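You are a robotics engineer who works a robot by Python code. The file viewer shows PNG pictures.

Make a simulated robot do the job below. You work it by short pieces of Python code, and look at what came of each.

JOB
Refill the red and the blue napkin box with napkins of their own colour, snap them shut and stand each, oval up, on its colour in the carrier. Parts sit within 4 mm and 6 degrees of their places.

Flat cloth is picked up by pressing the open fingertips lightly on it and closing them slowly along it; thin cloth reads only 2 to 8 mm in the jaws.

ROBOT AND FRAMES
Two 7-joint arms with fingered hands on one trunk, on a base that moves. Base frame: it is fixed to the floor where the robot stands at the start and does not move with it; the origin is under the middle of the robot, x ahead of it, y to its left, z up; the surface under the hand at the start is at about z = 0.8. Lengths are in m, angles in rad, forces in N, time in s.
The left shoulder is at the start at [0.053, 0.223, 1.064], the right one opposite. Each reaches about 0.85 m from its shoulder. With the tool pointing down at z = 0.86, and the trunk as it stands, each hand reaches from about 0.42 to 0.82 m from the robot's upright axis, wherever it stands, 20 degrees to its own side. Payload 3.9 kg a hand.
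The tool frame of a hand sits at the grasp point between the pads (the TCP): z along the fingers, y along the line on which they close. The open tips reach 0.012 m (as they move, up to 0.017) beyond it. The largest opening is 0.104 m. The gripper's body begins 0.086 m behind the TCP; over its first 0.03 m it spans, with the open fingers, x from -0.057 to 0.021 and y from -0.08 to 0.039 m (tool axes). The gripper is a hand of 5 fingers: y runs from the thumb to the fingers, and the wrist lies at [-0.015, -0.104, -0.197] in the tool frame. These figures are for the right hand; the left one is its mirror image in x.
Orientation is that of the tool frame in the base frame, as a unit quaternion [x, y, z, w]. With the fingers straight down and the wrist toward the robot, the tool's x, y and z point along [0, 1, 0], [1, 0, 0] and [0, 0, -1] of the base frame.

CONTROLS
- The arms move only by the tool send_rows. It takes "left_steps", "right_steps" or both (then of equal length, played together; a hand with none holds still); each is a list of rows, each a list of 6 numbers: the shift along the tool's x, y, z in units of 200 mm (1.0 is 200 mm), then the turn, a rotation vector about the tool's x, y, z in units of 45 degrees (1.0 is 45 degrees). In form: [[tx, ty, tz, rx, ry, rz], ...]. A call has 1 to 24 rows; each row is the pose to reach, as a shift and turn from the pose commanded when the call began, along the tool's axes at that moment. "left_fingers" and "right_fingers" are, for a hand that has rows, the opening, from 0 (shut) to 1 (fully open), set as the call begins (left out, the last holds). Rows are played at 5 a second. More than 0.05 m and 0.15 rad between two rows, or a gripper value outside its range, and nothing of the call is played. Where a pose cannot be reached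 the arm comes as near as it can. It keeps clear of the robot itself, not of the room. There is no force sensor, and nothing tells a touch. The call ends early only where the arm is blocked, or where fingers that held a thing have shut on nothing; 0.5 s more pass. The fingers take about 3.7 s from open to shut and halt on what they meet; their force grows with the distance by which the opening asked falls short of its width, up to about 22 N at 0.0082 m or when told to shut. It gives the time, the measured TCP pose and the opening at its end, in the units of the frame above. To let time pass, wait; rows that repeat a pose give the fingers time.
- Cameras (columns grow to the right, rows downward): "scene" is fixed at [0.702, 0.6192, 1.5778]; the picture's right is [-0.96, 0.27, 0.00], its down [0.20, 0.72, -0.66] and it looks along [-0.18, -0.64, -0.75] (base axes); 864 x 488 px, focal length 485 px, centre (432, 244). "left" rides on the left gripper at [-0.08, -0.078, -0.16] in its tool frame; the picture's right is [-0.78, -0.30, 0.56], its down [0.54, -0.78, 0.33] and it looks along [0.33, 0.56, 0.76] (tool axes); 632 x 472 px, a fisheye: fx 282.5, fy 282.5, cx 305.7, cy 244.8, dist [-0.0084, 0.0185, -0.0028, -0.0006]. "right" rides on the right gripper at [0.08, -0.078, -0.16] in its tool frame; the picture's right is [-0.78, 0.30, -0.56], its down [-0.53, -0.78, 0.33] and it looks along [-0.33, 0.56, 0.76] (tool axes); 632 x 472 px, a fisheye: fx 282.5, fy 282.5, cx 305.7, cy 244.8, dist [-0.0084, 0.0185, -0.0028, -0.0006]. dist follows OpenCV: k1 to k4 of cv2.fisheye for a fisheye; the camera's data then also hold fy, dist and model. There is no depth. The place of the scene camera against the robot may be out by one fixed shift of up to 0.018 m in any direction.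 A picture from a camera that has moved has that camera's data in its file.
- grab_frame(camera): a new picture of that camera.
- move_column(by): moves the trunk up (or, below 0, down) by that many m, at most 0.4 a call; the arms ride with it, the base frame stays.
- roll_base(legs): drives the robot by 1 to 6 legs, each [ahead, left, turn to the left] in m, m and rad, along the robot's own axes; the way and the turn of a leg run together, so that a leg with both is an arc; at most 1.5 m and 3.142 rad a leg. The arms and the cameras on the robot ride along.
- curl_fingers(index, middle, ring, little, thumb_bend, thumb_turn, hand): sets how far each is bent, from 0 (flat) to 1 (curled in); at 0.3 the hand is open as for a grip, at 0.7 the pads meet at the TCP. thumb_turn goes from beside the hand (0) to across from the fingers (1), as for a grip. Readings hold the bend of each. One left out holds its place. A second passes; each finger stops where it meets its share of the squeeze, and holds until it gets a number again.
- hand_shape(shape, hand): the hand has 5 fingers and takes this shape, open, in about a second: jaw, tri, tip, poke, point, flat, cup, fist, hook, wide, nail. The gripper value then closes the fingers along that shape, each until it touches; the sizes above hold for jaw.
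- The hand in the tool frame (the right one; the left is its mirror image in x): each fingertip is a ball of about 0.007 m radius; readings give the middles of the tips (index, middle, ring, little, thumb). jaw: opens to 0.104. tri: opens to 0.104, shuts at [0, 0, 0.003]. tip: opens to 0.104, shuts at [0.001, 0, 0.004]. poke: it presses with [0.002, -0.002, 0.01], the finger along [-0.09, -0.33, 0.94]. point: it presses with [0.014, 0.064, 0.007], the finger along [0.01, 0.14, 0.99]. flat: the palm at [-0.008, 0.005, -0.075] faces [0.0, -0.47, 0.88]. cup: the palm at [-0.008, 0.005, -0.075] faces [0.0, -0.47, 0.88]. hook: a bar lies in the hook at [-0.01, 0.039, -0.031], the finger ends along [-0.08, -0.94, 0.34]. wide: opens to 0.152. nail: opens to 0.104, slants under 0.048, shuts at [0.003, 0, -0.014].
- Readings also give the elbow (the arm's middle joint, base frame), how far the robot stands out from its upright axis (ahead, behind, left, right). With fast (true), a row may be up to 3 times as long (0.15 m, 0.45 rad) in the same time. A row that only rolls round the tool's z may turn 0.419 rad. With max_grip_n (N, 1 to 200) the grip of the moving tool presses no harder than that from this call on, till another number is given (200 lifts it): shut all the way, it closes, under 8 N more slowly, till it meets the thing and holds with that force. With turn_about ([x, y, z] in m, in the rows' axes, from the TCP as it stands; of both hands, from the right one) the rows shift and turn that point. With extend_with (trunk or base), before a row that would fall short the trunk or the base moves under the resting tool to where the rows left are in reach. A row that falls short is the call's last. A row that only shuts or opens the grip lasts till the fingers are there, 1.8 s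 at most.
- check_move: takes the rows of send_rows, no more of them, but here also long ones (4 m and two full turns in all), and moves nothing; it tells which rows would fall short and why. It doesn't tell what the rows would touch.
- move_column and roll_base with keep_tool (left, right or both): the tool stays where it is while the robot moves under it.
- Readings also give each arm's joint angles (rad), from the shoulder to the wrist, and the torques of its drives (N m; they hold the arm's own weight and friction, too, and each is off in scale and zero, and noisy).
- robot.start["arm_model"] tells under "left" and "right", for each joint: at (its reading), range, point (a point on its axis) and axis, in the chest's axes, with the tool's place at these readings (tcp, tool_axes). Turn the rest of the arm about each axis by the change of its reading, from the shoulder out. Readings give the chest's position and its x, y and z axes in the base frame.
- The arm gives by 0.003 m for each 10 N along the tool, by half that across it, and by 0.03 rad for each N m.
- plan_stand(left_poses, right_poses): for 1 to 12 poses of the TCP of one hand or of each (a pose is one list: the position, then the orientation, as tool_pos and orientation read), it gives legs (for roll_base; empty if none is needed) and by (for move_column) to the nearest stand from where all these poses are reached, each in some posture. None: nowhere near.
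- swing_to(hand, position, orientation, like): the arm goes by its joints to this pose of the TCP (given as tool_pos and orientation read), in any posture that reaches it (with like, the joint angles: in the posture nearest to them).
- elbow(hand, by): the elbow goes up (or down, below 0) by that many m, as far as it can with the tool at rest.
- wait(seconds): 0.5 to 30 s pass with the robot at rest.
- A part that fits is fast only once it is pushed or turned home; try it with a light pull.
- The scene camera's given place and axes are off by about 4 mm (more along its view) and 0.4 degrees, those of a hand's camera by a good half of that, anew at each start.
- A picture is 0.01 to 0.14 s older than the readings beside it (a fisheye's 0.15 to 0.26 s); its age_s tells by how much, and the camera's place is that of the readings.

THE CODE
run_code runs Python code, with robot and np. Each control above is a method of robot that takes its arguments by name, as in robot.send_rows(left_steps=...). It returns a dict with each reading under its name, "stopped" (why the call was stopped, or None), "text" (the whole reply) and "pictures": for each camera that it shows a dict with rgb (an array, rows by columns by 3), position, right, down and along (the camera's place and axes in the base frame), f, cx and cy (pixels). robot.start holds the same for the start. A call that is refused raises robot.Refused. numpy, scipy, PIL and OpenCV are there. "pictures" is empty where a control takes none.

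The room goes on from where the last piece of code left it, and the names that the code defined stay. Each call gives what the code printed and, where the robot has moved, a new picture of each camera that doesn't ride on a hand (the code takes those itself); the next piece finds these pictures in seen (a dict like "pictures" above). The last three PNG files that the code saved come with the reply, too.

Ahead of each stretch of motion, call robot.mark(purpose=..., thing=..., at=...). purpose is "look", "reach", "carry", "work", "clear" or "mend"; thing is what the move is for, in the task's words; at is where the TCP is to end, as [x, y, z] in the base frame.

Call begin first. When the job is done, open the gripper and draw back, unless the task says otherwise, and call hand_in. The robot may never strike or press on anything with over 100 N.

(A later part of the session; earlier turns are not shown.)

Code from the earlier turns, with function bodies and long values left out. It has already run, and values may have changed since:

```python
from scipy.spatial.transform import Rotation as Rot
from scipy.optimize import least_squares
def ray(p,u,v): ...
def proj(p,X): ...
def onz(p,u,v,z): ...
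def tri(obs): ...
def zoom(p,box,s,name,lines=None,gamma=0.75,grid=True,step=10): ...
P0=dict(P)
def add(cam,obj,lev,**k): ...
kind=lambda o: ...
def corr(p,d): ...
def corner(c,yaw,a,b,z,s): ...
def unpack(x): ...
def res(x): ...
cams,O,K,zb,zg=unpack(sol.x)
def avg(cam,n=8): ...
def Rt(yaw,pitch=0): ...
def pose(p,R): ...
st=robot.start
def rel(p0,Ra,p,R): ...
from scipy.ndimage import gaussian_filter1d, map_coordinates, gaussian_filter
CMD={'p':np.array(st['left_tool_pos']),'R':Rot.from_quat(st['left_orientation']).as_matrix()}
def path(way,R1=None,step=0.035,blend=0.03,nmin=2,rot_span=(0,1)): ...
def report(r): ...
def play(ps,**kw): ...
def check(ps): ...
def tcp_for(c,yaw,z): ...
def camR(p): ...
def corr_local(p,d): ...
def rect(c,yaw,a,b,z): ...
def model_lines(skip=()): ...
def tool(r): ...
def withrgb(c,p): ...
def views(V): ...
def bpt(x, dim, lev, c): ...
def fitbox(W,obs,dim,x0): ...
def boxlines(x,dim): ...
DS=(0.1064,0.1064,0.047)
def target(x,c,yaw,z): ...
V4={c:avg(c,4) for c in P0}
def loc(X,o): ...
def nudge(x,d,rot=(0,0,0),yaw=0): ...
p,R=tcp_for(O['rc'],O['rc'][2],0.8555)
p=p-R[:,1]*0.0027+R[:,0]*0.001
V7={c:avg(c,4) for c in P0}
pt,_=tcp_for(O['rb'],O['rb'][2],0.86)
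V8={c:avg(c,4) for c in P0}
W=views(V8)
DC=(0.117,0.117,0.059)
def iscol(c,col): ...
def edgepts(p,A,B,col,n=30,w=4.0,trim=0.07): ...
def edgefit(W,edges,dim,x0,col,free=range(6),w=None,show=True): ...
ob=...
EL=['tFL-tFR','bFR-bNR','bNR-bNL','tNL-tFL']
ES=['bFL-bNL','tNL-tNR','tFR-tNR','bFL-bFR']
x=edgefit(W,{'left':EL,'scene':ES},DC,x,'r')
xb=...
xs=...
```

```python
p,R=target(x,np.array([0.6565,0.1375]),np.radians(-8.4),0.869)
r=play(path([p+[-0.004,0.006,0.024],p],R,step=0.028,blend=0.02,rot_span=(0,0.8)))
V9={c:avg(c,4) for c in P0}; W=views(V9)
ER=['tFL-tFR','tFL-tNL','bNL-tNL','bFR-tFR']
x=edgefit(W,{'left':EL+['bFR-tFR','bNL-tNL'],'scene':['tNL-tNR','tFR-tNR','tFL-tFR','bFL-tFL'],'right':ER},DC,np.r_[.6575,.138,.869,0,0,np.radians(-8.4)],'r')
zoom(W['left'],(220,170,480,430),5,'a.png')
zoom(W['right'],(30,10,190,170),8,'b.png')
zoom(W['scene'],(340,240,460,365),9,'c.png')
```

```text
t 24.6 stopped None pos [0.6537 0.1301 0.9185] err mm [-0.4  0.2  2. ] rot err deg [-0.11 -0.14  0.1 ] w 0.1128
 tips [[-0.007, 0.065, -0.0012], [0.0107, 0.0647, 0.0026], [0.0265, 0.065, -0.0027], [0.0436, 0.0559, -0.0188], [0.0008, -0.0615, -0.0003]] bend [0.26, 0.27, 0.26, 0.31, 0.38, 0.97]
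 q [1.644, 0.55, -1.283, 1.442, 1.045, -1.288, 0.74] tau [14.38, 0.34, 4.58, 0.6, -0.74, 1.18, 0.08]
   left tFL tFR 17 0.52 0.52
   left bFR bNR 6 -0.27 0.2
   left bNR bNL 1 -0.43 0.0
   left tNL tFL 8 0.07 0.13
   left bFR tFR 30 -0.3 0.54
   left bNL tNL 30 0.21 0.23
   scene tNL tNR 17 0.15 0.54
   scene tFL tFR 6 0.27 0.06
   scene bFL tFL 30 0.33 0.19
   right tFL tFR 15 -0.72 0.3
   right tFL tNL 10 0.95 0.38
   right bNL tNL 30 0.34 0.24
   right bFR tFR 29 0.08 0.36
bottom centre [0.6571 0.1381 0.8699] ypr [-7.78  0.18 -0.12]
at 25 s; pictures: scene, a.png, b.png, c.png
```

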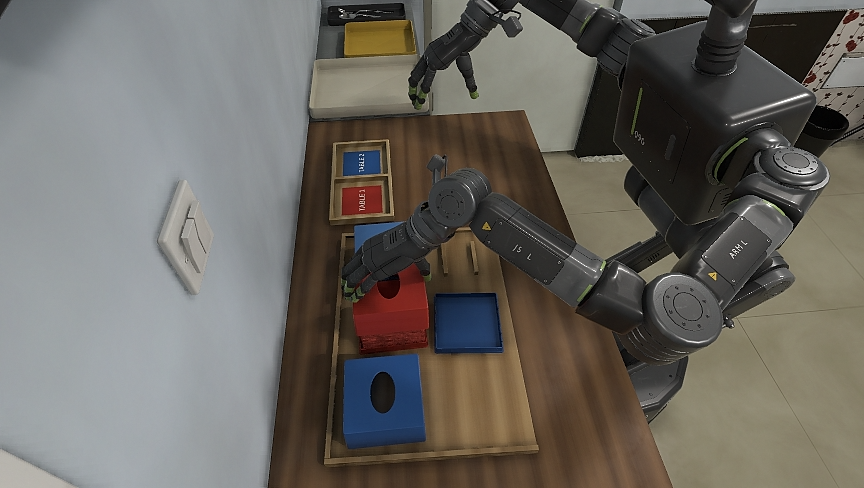

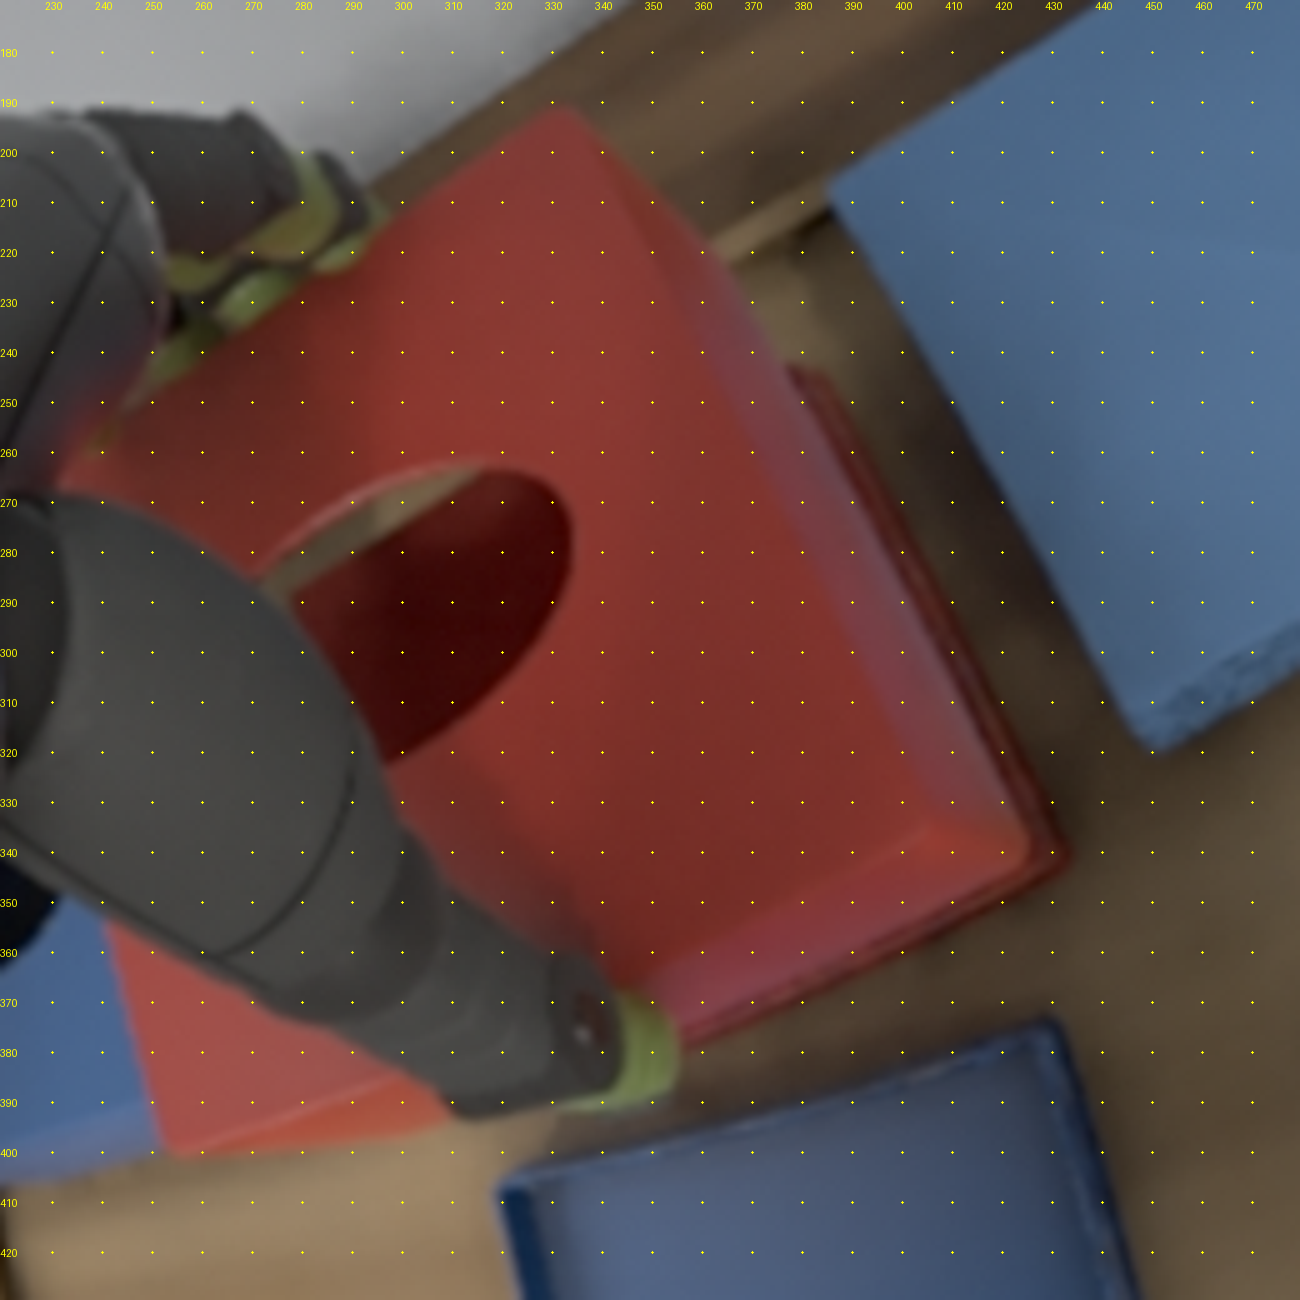

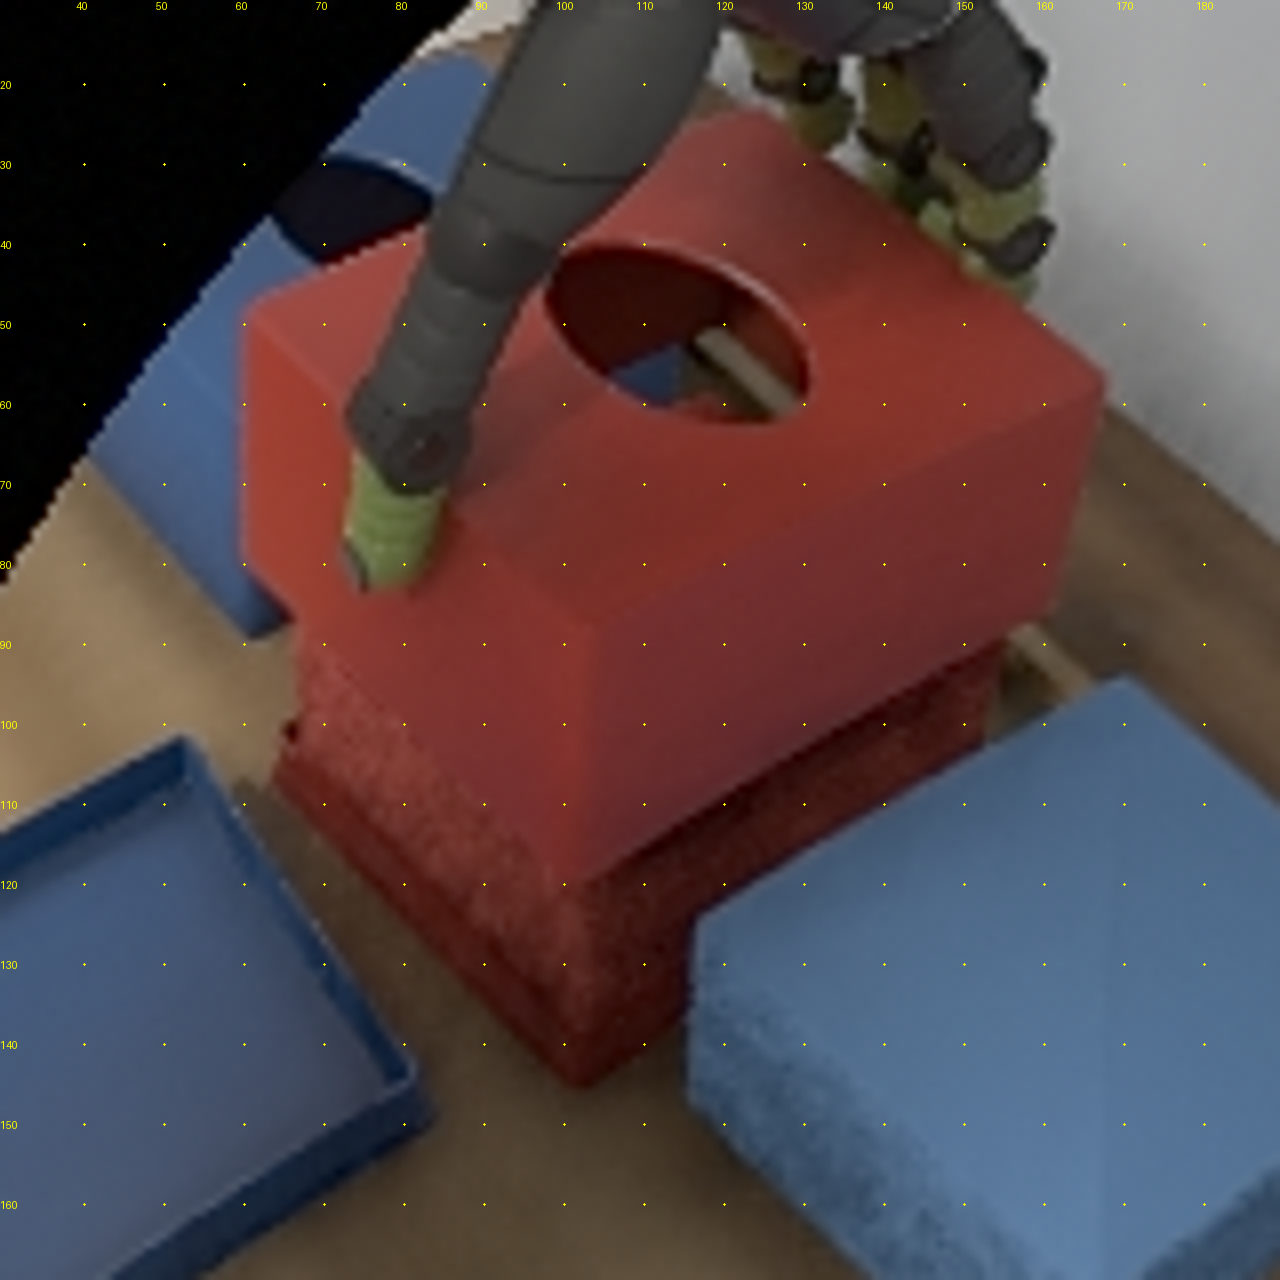

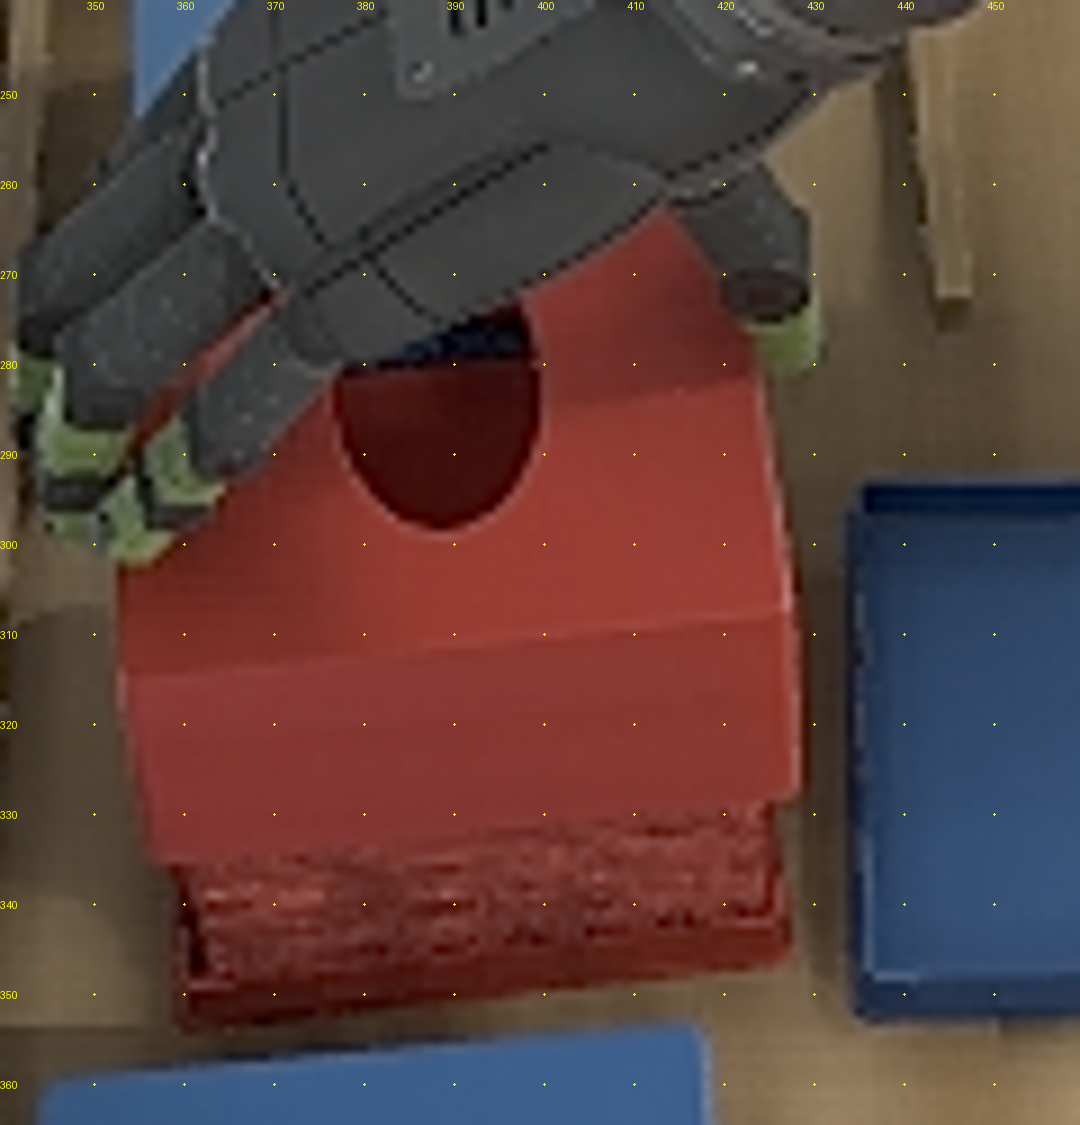

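```python
p,R=nudge(x,[0.0014,-0.0004,0],(0,-0.1,-0.4),O['rb'][2])
r=play([(p-[0,0,dz],R) for dz in(0.002,0.006,0.011,0.018,0.026,0.033,0.038,0.041)])
V10={c:avg(c,6) for c in P0}; W=views(V10)
EC={'left':EL+['bFR-tFR','bNL-tNL'],'scene':['tNL-tNR','tFR-tNR','tFL-tFR','bFL-tFL'],'right':ER}
x=edgefit(W,EC,DC,np.r_[.6585,.1375,.829,0,0,np.radians(-8.2)],'r',show=False)
zoom(W['left'],(270,180,450,420),6,'a.png',gamma=.6)
zoom(W['right'],(40,30,180,160),9,'b.png',gamma=.6)
zoom(W['scene'],(340,280,450,365),11,'c.png',gamma=.6)
```

```text
t 27.2 stopped None pos [0.6542 0.1299 0.8759] err mm [-1.1  0.6  0.4] rot err deg [-0.09 -0.04  0.09] w 0.1127
 tips [[-0.0065, 0.0663, -0.0011], [0.0107, 0.0647, 0.0026], [0.0284, 0.0646, -0.0017], [0.0436, 0.0559, -0.0188], [-0.0008, -0.0632, -0.0008]] bend [0.27, 0.27, 0.27, 0.31, 0.38, 0.97]
 q [1.58, 0.557, -1.319, 1.447, 1.0, -1.211, 0.759] tau [14.47, 0.4, 4.57, 1.06, -0.55, 1.12, -0.03]
bottom centre [0.6582 0.1371 0.8268] ypr [-8.1   0.71 -0.07]
at 27 s; pictures: scene, a.png, b.png, c.png
```

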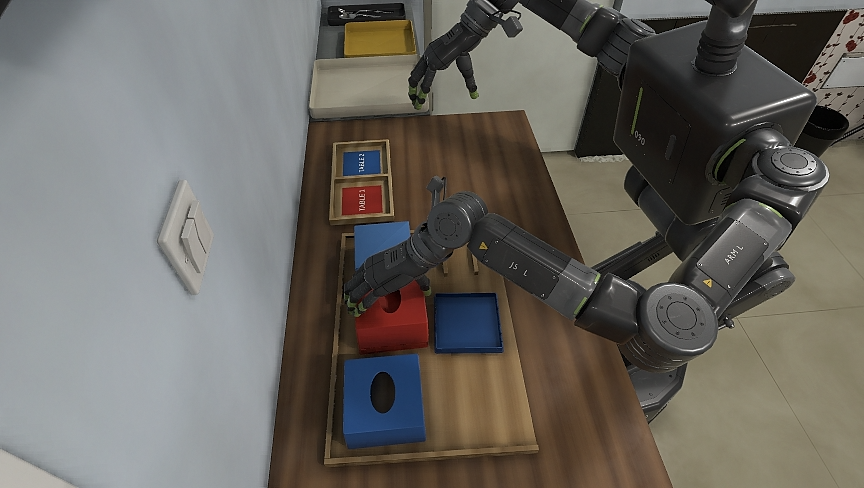

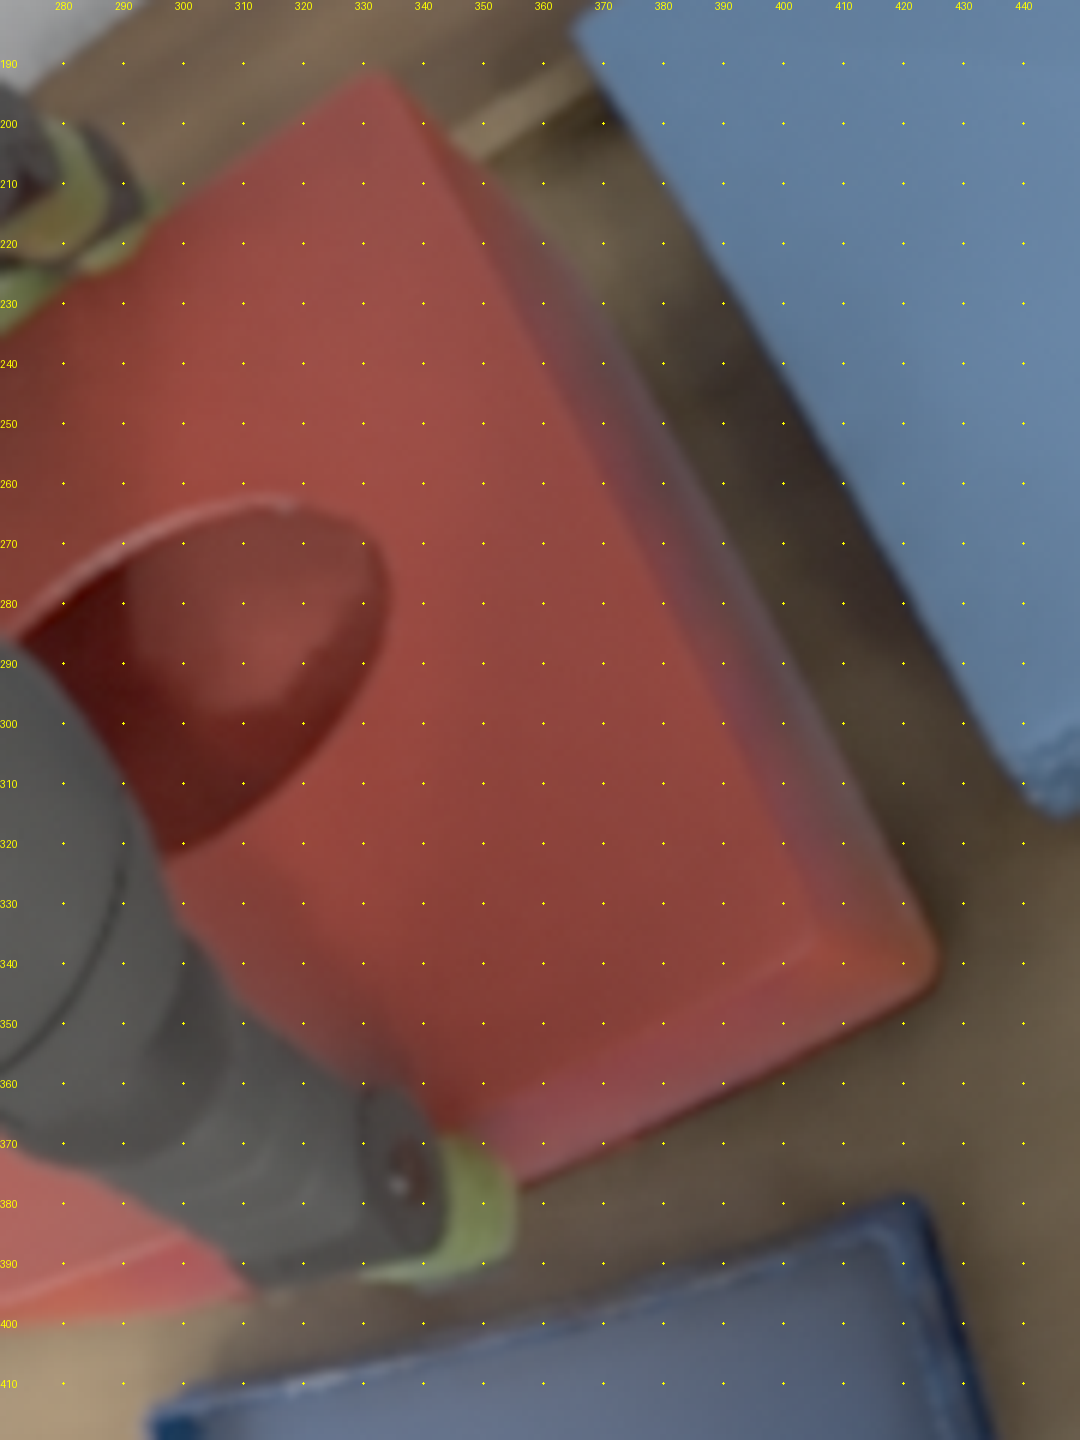

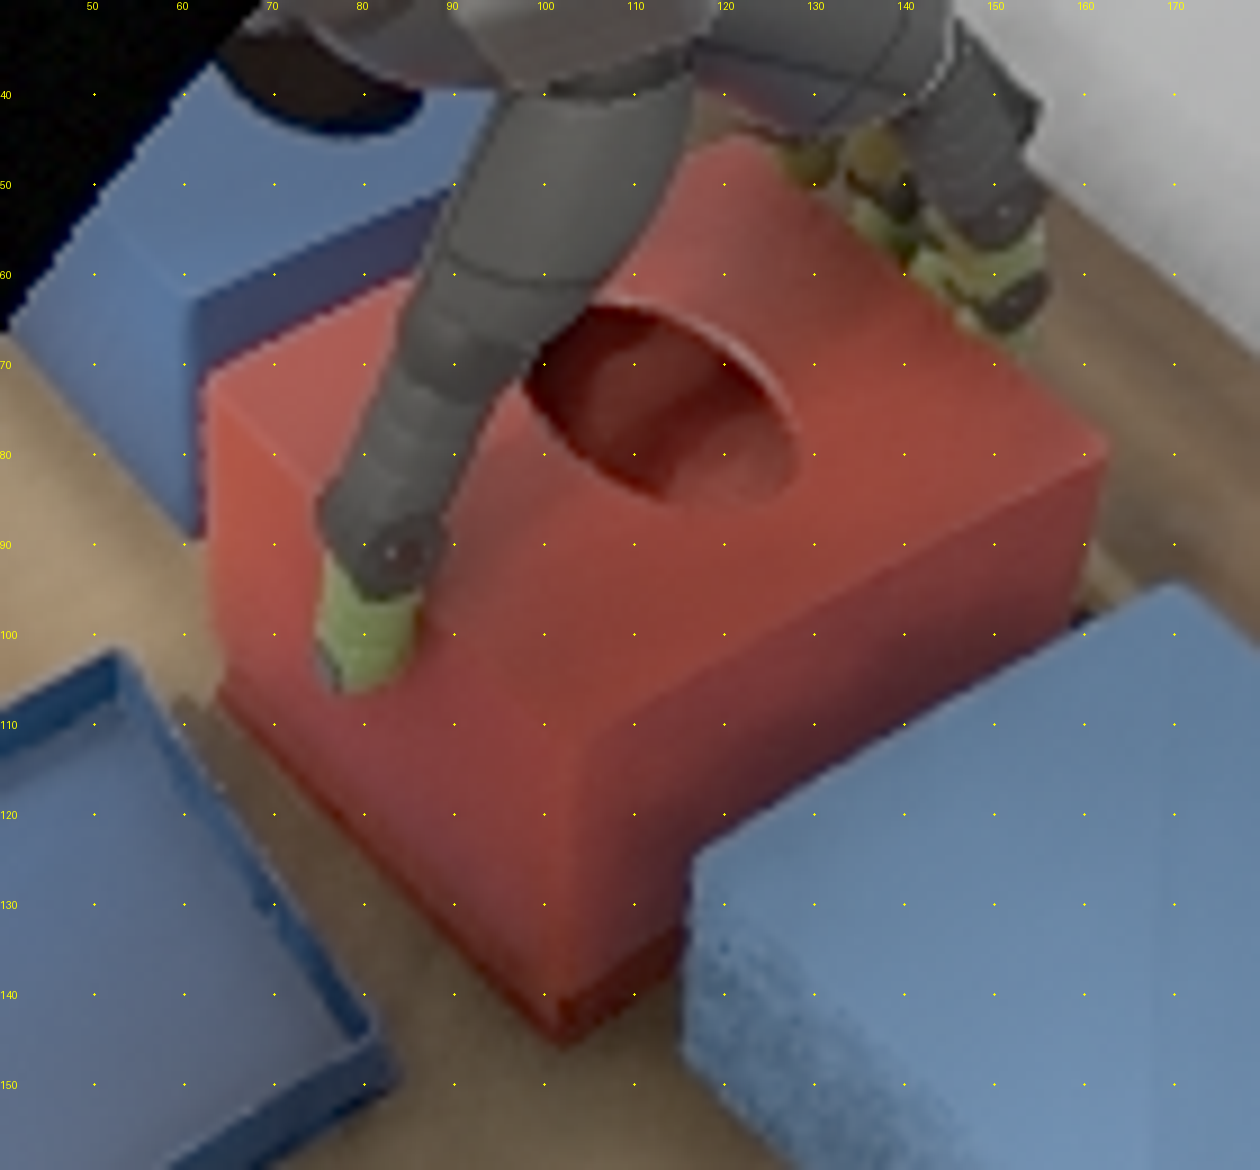

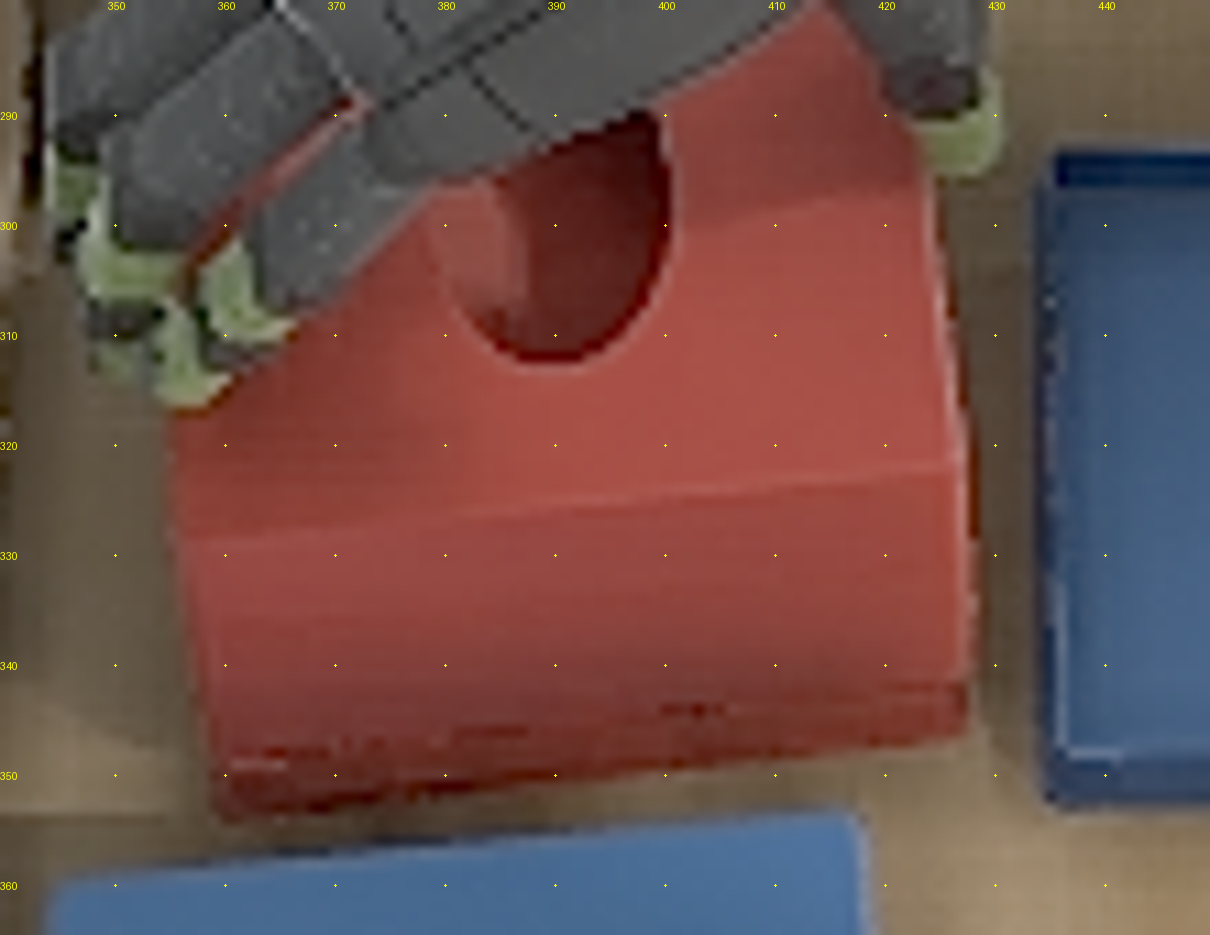

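```python
def profile(p,c,yaw,side,z,span,offs=np.arange(0.050,0.068,0.00025)):
    n={'N':(-1,0),'F':(1,0),'L':(0,1),'R':(0,-1)}[side]; tg=(0,1) if side in'NF' else (1,0)
    Z=Rot.from_euler('z',yaw); n=Z.apply([*n,0]); tg=Z.apply([*tg,0]); out=[]
    for o in offs:
        U=proj(p,np.r_[c[:2],z]+n*o+np.linspace(*span,40)[:,None]*tg)
        out.append([map_coordinates(p['rgb'][...,k],[U[:,1],U[:,0]],order=1).mean() for k in range(3)])
    return offs*1000,np.array(out)
def peaks(p,c,yaw,side,z,span,offs=np.arange(0.046,0.072,0.00025)):
    o,pr=profile(p,c,yaw,side,z,span,offs); g=np.linalg.norm(gaussian_filter1d(pr,1.5,axis=0,order=1),axis=1)
    return [(round(float(o[i]),1),round(float(g[i]),1)) for i in range(1,len(g)-1) if g[i]>g[i-1] and g[i]>=g[i+1] and g[i]>0.25*g.max()]
c0=np.array([0.6582,0.1371]); y0=np.radians(-8.1)
W9=views(V9); W10=views(V10); W4=views(V4)
for nm,Wk,cam,side,z,sps in [('base V4',W4,'left','R',.8105,[(-.05,-.02),(.02,.05)]),('base V9',W9,'left','R',.8105,[(-.05,-.02),(.02,.05)]),('base V9',W9,'left','N',.8105,[(-.05,-.03),(-.02,0)]),
  ('cover V9',W9,'left','R',.8699,[(-.05,-.02),(.02,.05)]),('cover V9',W9,'left','N',.8699,[(-.05,-.03),(-.02,0)]),
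  ('cover V10',W10,'left','R',.8268,[(-.05,-.02),(.02,.05)]),('cover V10',W10,'left','N',.8268,[(-.05,-.03),(-.02,0)]),
  ('base V9',W9,'scene','L',.8105,[(-.05,-.01),(.01,.05)]),('base V10',W10,'scene','L',.8105,[(-.05,-.01),(.01,.05)]),('cover V10',W10,'scene','L',.8268,[(-.05,-.01),(.01,.05)]),('covertop V10',W10,'scene','L',.8858,[(-.05,-.01),(.01,.05)]),
  ('base V9',W9,'right','R',.8105,[(-.052,-.035)]),('base V10',W10,'right','R',.8105,[(-.052,-.035)]),('cover V10',W10,'right','R',.8268,[(-.052,-.035)]),
  ('base V10',W10,'right','N',.8105,[(-.05,-.01),(.01,.05)]),('cover V10',W10,'right','N',.8268,[(-.05,-.01),(.01,.05)])]:
    print(nm,cam,side,[peaks(Wk[cam],c0,y0,side,z,s) for s in sps])
for nm,Wk in(('V4',W4),('V9',W9),('V10',W10)):
    print(nm,'ref blue stack L',peaks(Wk['left'],O['bs'],O['bs'][2],'L',.8725,(-.04,.04)),'blue base F',peaks(Wk['left'],O['bb'],O['bb'][2],'F',.82,(-.05,-.01)),'R',peaks(Wk['left'],O['bb'],O['bb'][2],'R',.8105,(0.02,.05)))
```

```text
base V4 left R [[(46.8, 1.8), (48.8, 4.5), (51.3, 3.4), (54.3, 2.9), (56.5, 2.2)], [(49.2, 4.2), (51.5, 2.6), (57.0, 1.7)]]
base V9 left R [[(51.3, 6.4), (55.5, 2.8), (57.8, 1.6)], [(51.3, 5.0), (56.0, 1.5)]]
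base V9 left N [[(53.3, 4.5), (56.5, 4.3), (58.8, 2.1)], [(53.3, 3.2), (56.5, 3.5), (58.8, 1.9)]]
cover V9 left R [[(58.5, 8.1), (62.0, 3.2)], [(47.0, 1.2), (55.5, 0.8), (58.3, 2.5), (68.0, 1.6)]]
cover V9 left N [[(60.5, 5.7), (63.0, 4.9), (64.8, 2.5)], [(49.2, 1.5), (60.3, 3.8), (62.8, 4.1), (64.8, 2.4), (70.8, 1.2)]]
cover V10 left R [[(47.2, 1.7), (58.8, 4.6)], [(47.2, 2.5), (52.8, 0.9), (56.3, 0.7), (59.0, 2.3)]]
cover V10 left N [[(59.5, 7.1)], [(59.3, 6.3), (61.0, 1.9)]]
base V9 scene L [[(46.5, 1.8), (48.2, 1.6), (50.2, 1.6), (59.5, 5.7), (69.0, 3.2)], [(59.3, 2.5), (67.3, 9.7)]]
base V10 scene L [[(47.2, 1.2), (59.3, 4.5), (69.0, 3.9)], [(56.0, 2.5), (59.0, 2.2), (67.3, 8.3)]]
cover V10 scene L [[(56.8, 1.2), (68.3, 4.6)], [(56.5, 1.9), (60.3, 0.9), (65.0, 2.5), (68.0, 2.2)]]
covertop V10 scene L [[(53.8, 0.9), (56.5, 2.7)], [(47.5, 0.3), (54.3, 1.2), (56.8, 0.5), (69.8, 0.7)]]
base V9 right R [[(46.5, 0.5), (55.0, 0.4), (58.3, 1.2), (62.5, 0.4), (68.5, 1.1)]]
base V10 right R [[(49.2, 1.9), (58.3, 1.1), (66.3, 0.9), (70.5, 1.2)]]
cover V10 right R [[(47.0, 0.5), (50.8, 0.6), (54.5, 0.5), (59.8, 1.7), (67.8, 1.7), (71.0, 0.9)]]
base V10 right N [[(50.2, 0.9), (55.3, 1.7), (58.8, 1.8), (62.3, 0.5)], [(49.2, 0.9), (55.0, 2.0), (58.0, 2.1), (70.8, 1.9)]]
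cover V10 right N [[(58.3, 1.0), (63.0, 1.7), (66.3, 1.8)], [(47.2, 0.9), (57.5, 1.1), (62.8, 1.6), (65.5, 2.0), (68.0, 1.3)]]
V4 ref blue stack L [(55.5, 12.5)] blue base F [(54.5, 2.7), (56.3, 3.0), (58.0, 3.6)] R [(50.5, 3.2), (52.5, 2.7), (55.0, 4.7), (57.3, 4.0), (61.3, 1.2)]
V9 ref blue stack L [(55.5, 8.1)] blue base F [(54.3, 1.1), (58.0, 3.6)] R [(47.2, 0.9), (50.5, 1.0), (53.0, 2.3), (55.0, 2.9), (57.5, 3.1), (62.0, 0.9)]
V10 ref blue stack L [(56.8, 11.9)] blue base F [(54.3, 1.1), (57.5, 3.2), (60.8, 1.3)] R [(49.2, 1.3), (51.0, 2.1), (54.0, 3.8), (56.3, 3.6), (60.5, 1.0)]
at 27 s; pictures: none, as the robot has not moved
```

```python
AM=st['arm_model']['left']
def jac(r):
    q=np.array(r['left_joint angles'])-AM['at']; pts=np.array(AM['point']); ax=np.array(AM['axis']); tcp=np.array(AM['tcp'])
    for i in range(7):
        Rj=Rot.from_rotvec(ax[i]*q[i]); o=pts[i].copy()
        if i<6: pts[i+1:]=o+Rj.apply(pts[i+1:]-o); ax[i+1:]=Rj.apply(ax[i+1:])
        tcp=o+Rj.apply(tcp-o)
    C=np.array(r['chest axes']).T
    return C@np.cross(ax,tcp-pts).T
def force(r,r0):
    return np.linalg.lstsq(jac(r).T,np.array(r['left_joint torques'])-r0['left_joint torques'],rcond=None)[0].round(1)
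rfree=r; x10=x.copy()
p,R=nudge(x,[0.0001,0.0021,0],(0,-0.45,0),O['rb'][2]); pA,RA=p.copy(),R.copy()
robot.mark(purpose='work',thing='red box cover',at=list(map(float,p-[0,0,0.015])))
r=play([(p-[0,0,dz],R) for dz in(0.0,0.001,0.003,0.005,0.007,0.009,0.011,0.013,0.015)])
print('force',force(r,rfree))
V11={c:avg(c,4) for c in P0}; W=views(V11)
x=edgefit(W,EC,DC,np.r_[.6585,.139,x10[2]-(rfree['left_tool_pos'][2]-r['left_tool_pos'][2]),0,0,np.radians(-8.2)],'r',show=False)
zoom(W['left'],(230,170,450,420),5,'a.png',gamma=.6)
zoom(W['right'],(40,30,180,160),9,'b.png',gamma=.6)
zoom(W['scene'],(340,280,450,365),11,'c.png',gamma=.6)
```

```text
t 29.4 stopped None pos [0.6552 0.1308 0.8626] err mm [-0.1 -0.6  2.1] rot err deg [ 0.01 -0.17  0.01] w 0.112
 tips [[-0.0065, 0.0663, -0.0011], [0.0112, 0.0632, 0.0019], [0.0287, 0.0636, -0.0021], [0.0436, 0.0559, -0.0188], [-0.0009, -0.0634, -0.0001]] bend [0.27, 0.27, 0.27, 0.31, 0.38, 0.97]
 q [1.553, 0.567, -1.323, 1.457, 0.974, -1.185, 0.768] tau [14.15, -0.61, 4.85, 0.5, -0.6, 1.13, 0.06]
force [ 3.1 -1.7 -1.4]
bottom centre [0.6575 0.1392 0.814 ] ypr [-8.03  0.42 -1.15]
at 29 s; pictures: scene, a.png, b.png, c.png
```

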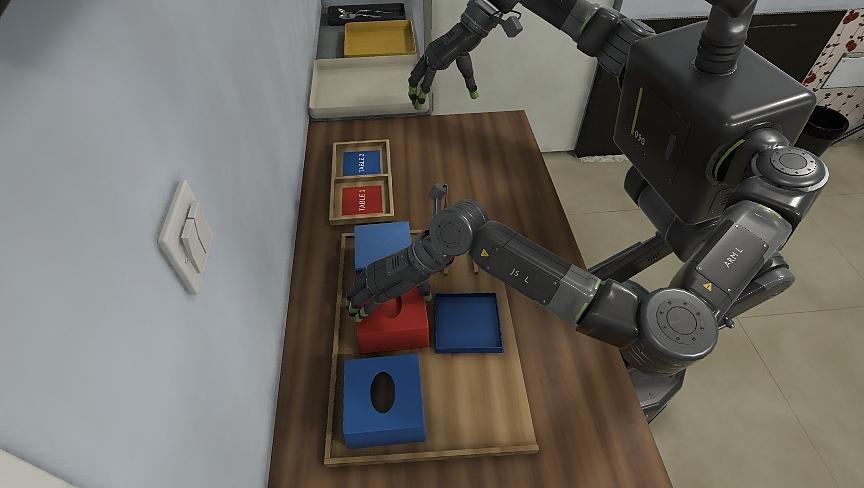

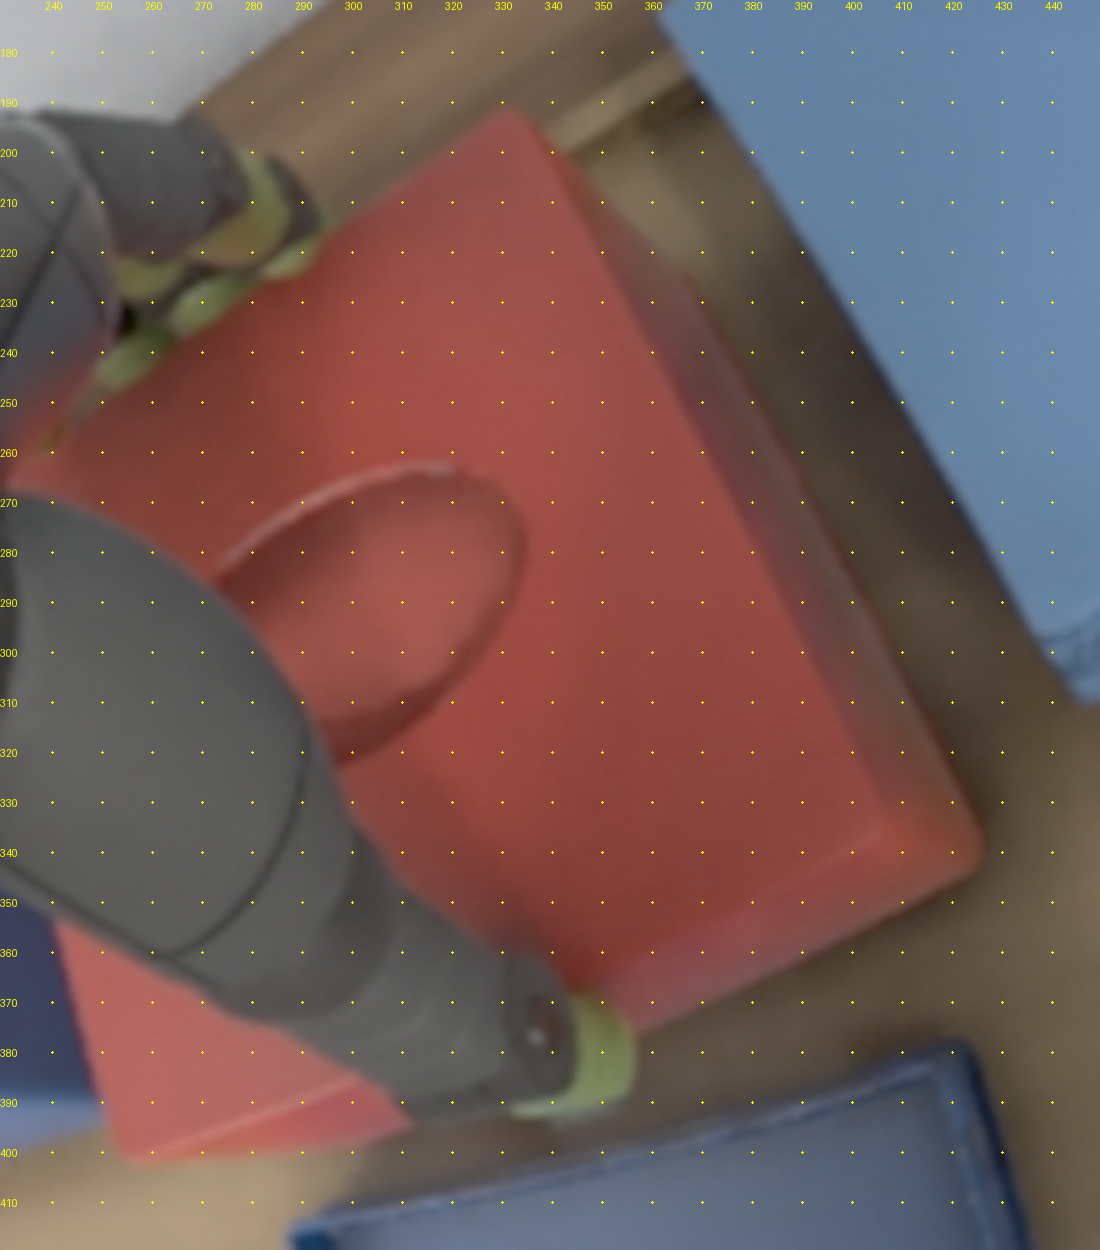

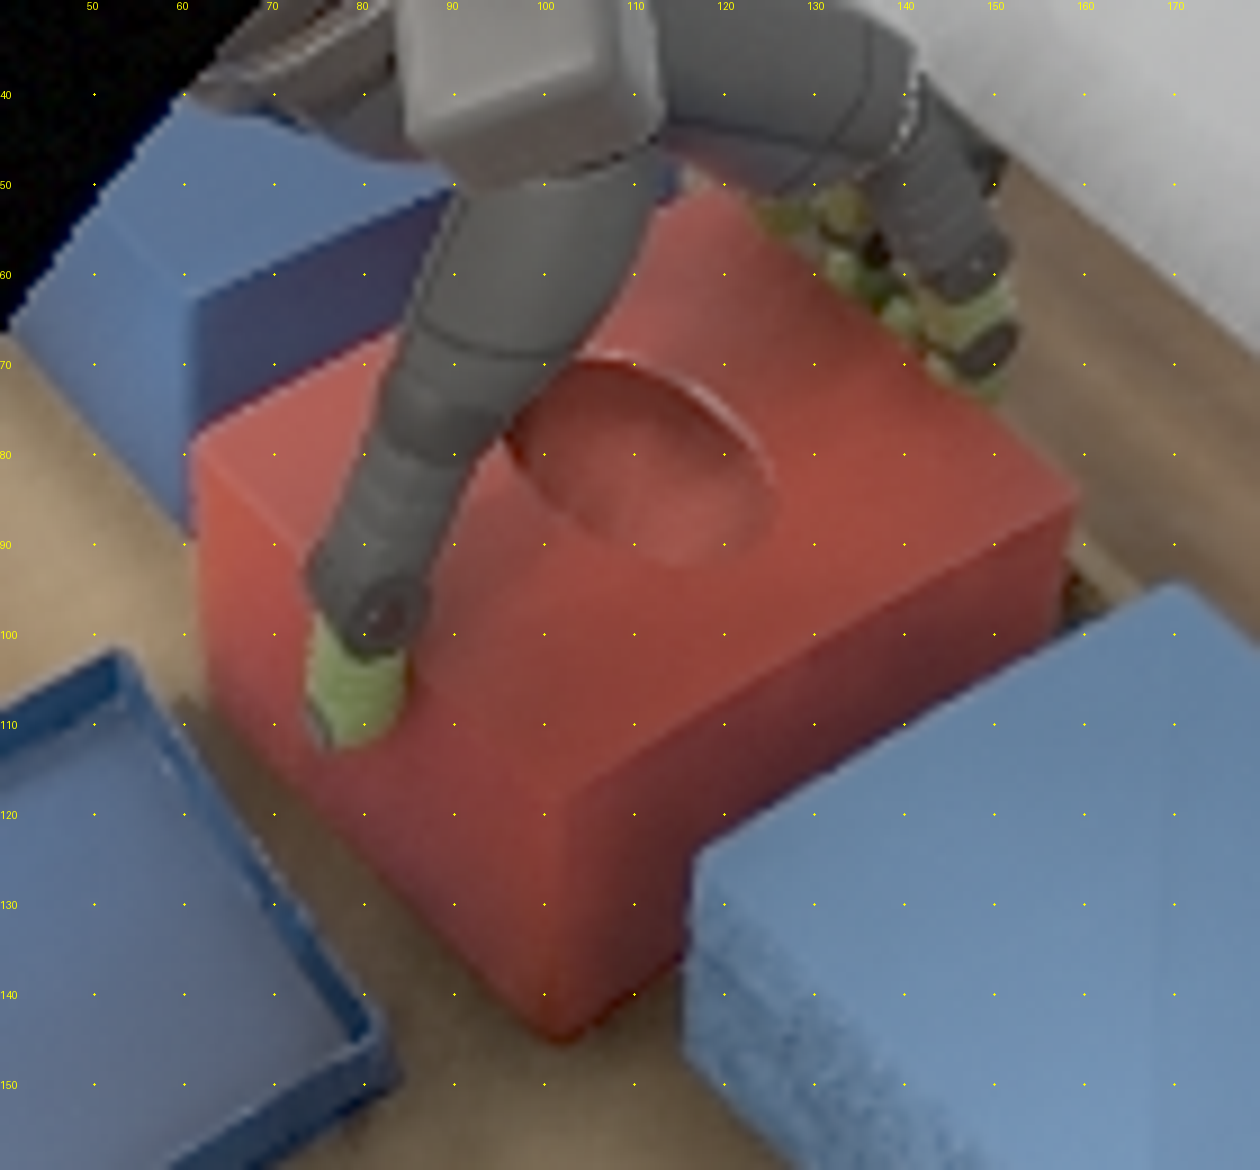

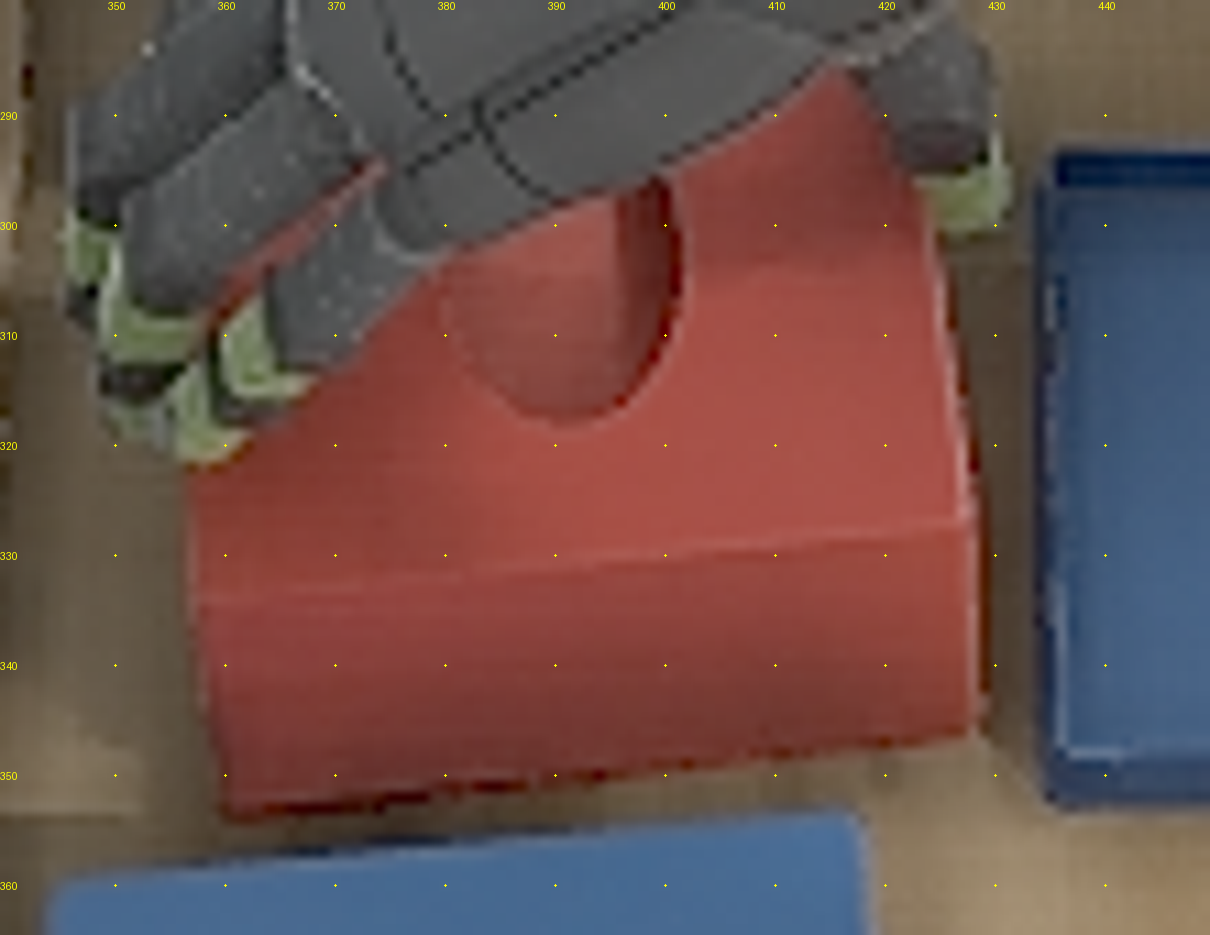

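```python
r=play([(pA-[0,0,dz],RA) for dz in(0.017,0.019,0.021,0.0225)])
print('force',force(r,rfree))
V12={c:avg(c,4) for c in P0}; W=views(V12)
x=edgefit(W,EC,DC,x-[0,0,.002,0,0,0],'r',show=False)
zoom(W['left'],(230,170,450,420),5,'a.png',gamma=.6)
zoom(W['right'],(40,30,180,160),9,'b.png',gamma=.6)
zoom(W['scene'],(340,280,450,365),11,'c.png',gamma=.6)
```

```text
t 30.5 stopped None pos [0.6557 0.1301 0.8593] err mm [ 0.4 -1.3  6.3] rot err deg [-0.14  0.01  0.1 ] w 0.1117
 tips [[-0.0065, 0.0663, -0.0011], [0.0112, 0.0632, 0.0019], [0.0278, 0.0641, -0.0024], [0.0436, 0.0559, -0.0188], [-0.0004, -0.0626, 0.0001]] bend [0.26, 0.27, 0.27, 0.31, 0.38, 0.97]
 q [1.545, 0.562, -1.323, 1.449, 0.972, -1.18, 0.764] tau [10.63, -0.39, 2.55, 0.6, 0.16, 0.11, -0.05]
force [-0.5 -0.9 -6. ]
bottom centre [0.6568 0.1368 0.8112] ypr [-8.26  0.89 -1.49]
at 31 s; pictures: scene, a.png, b.png, c.png
```

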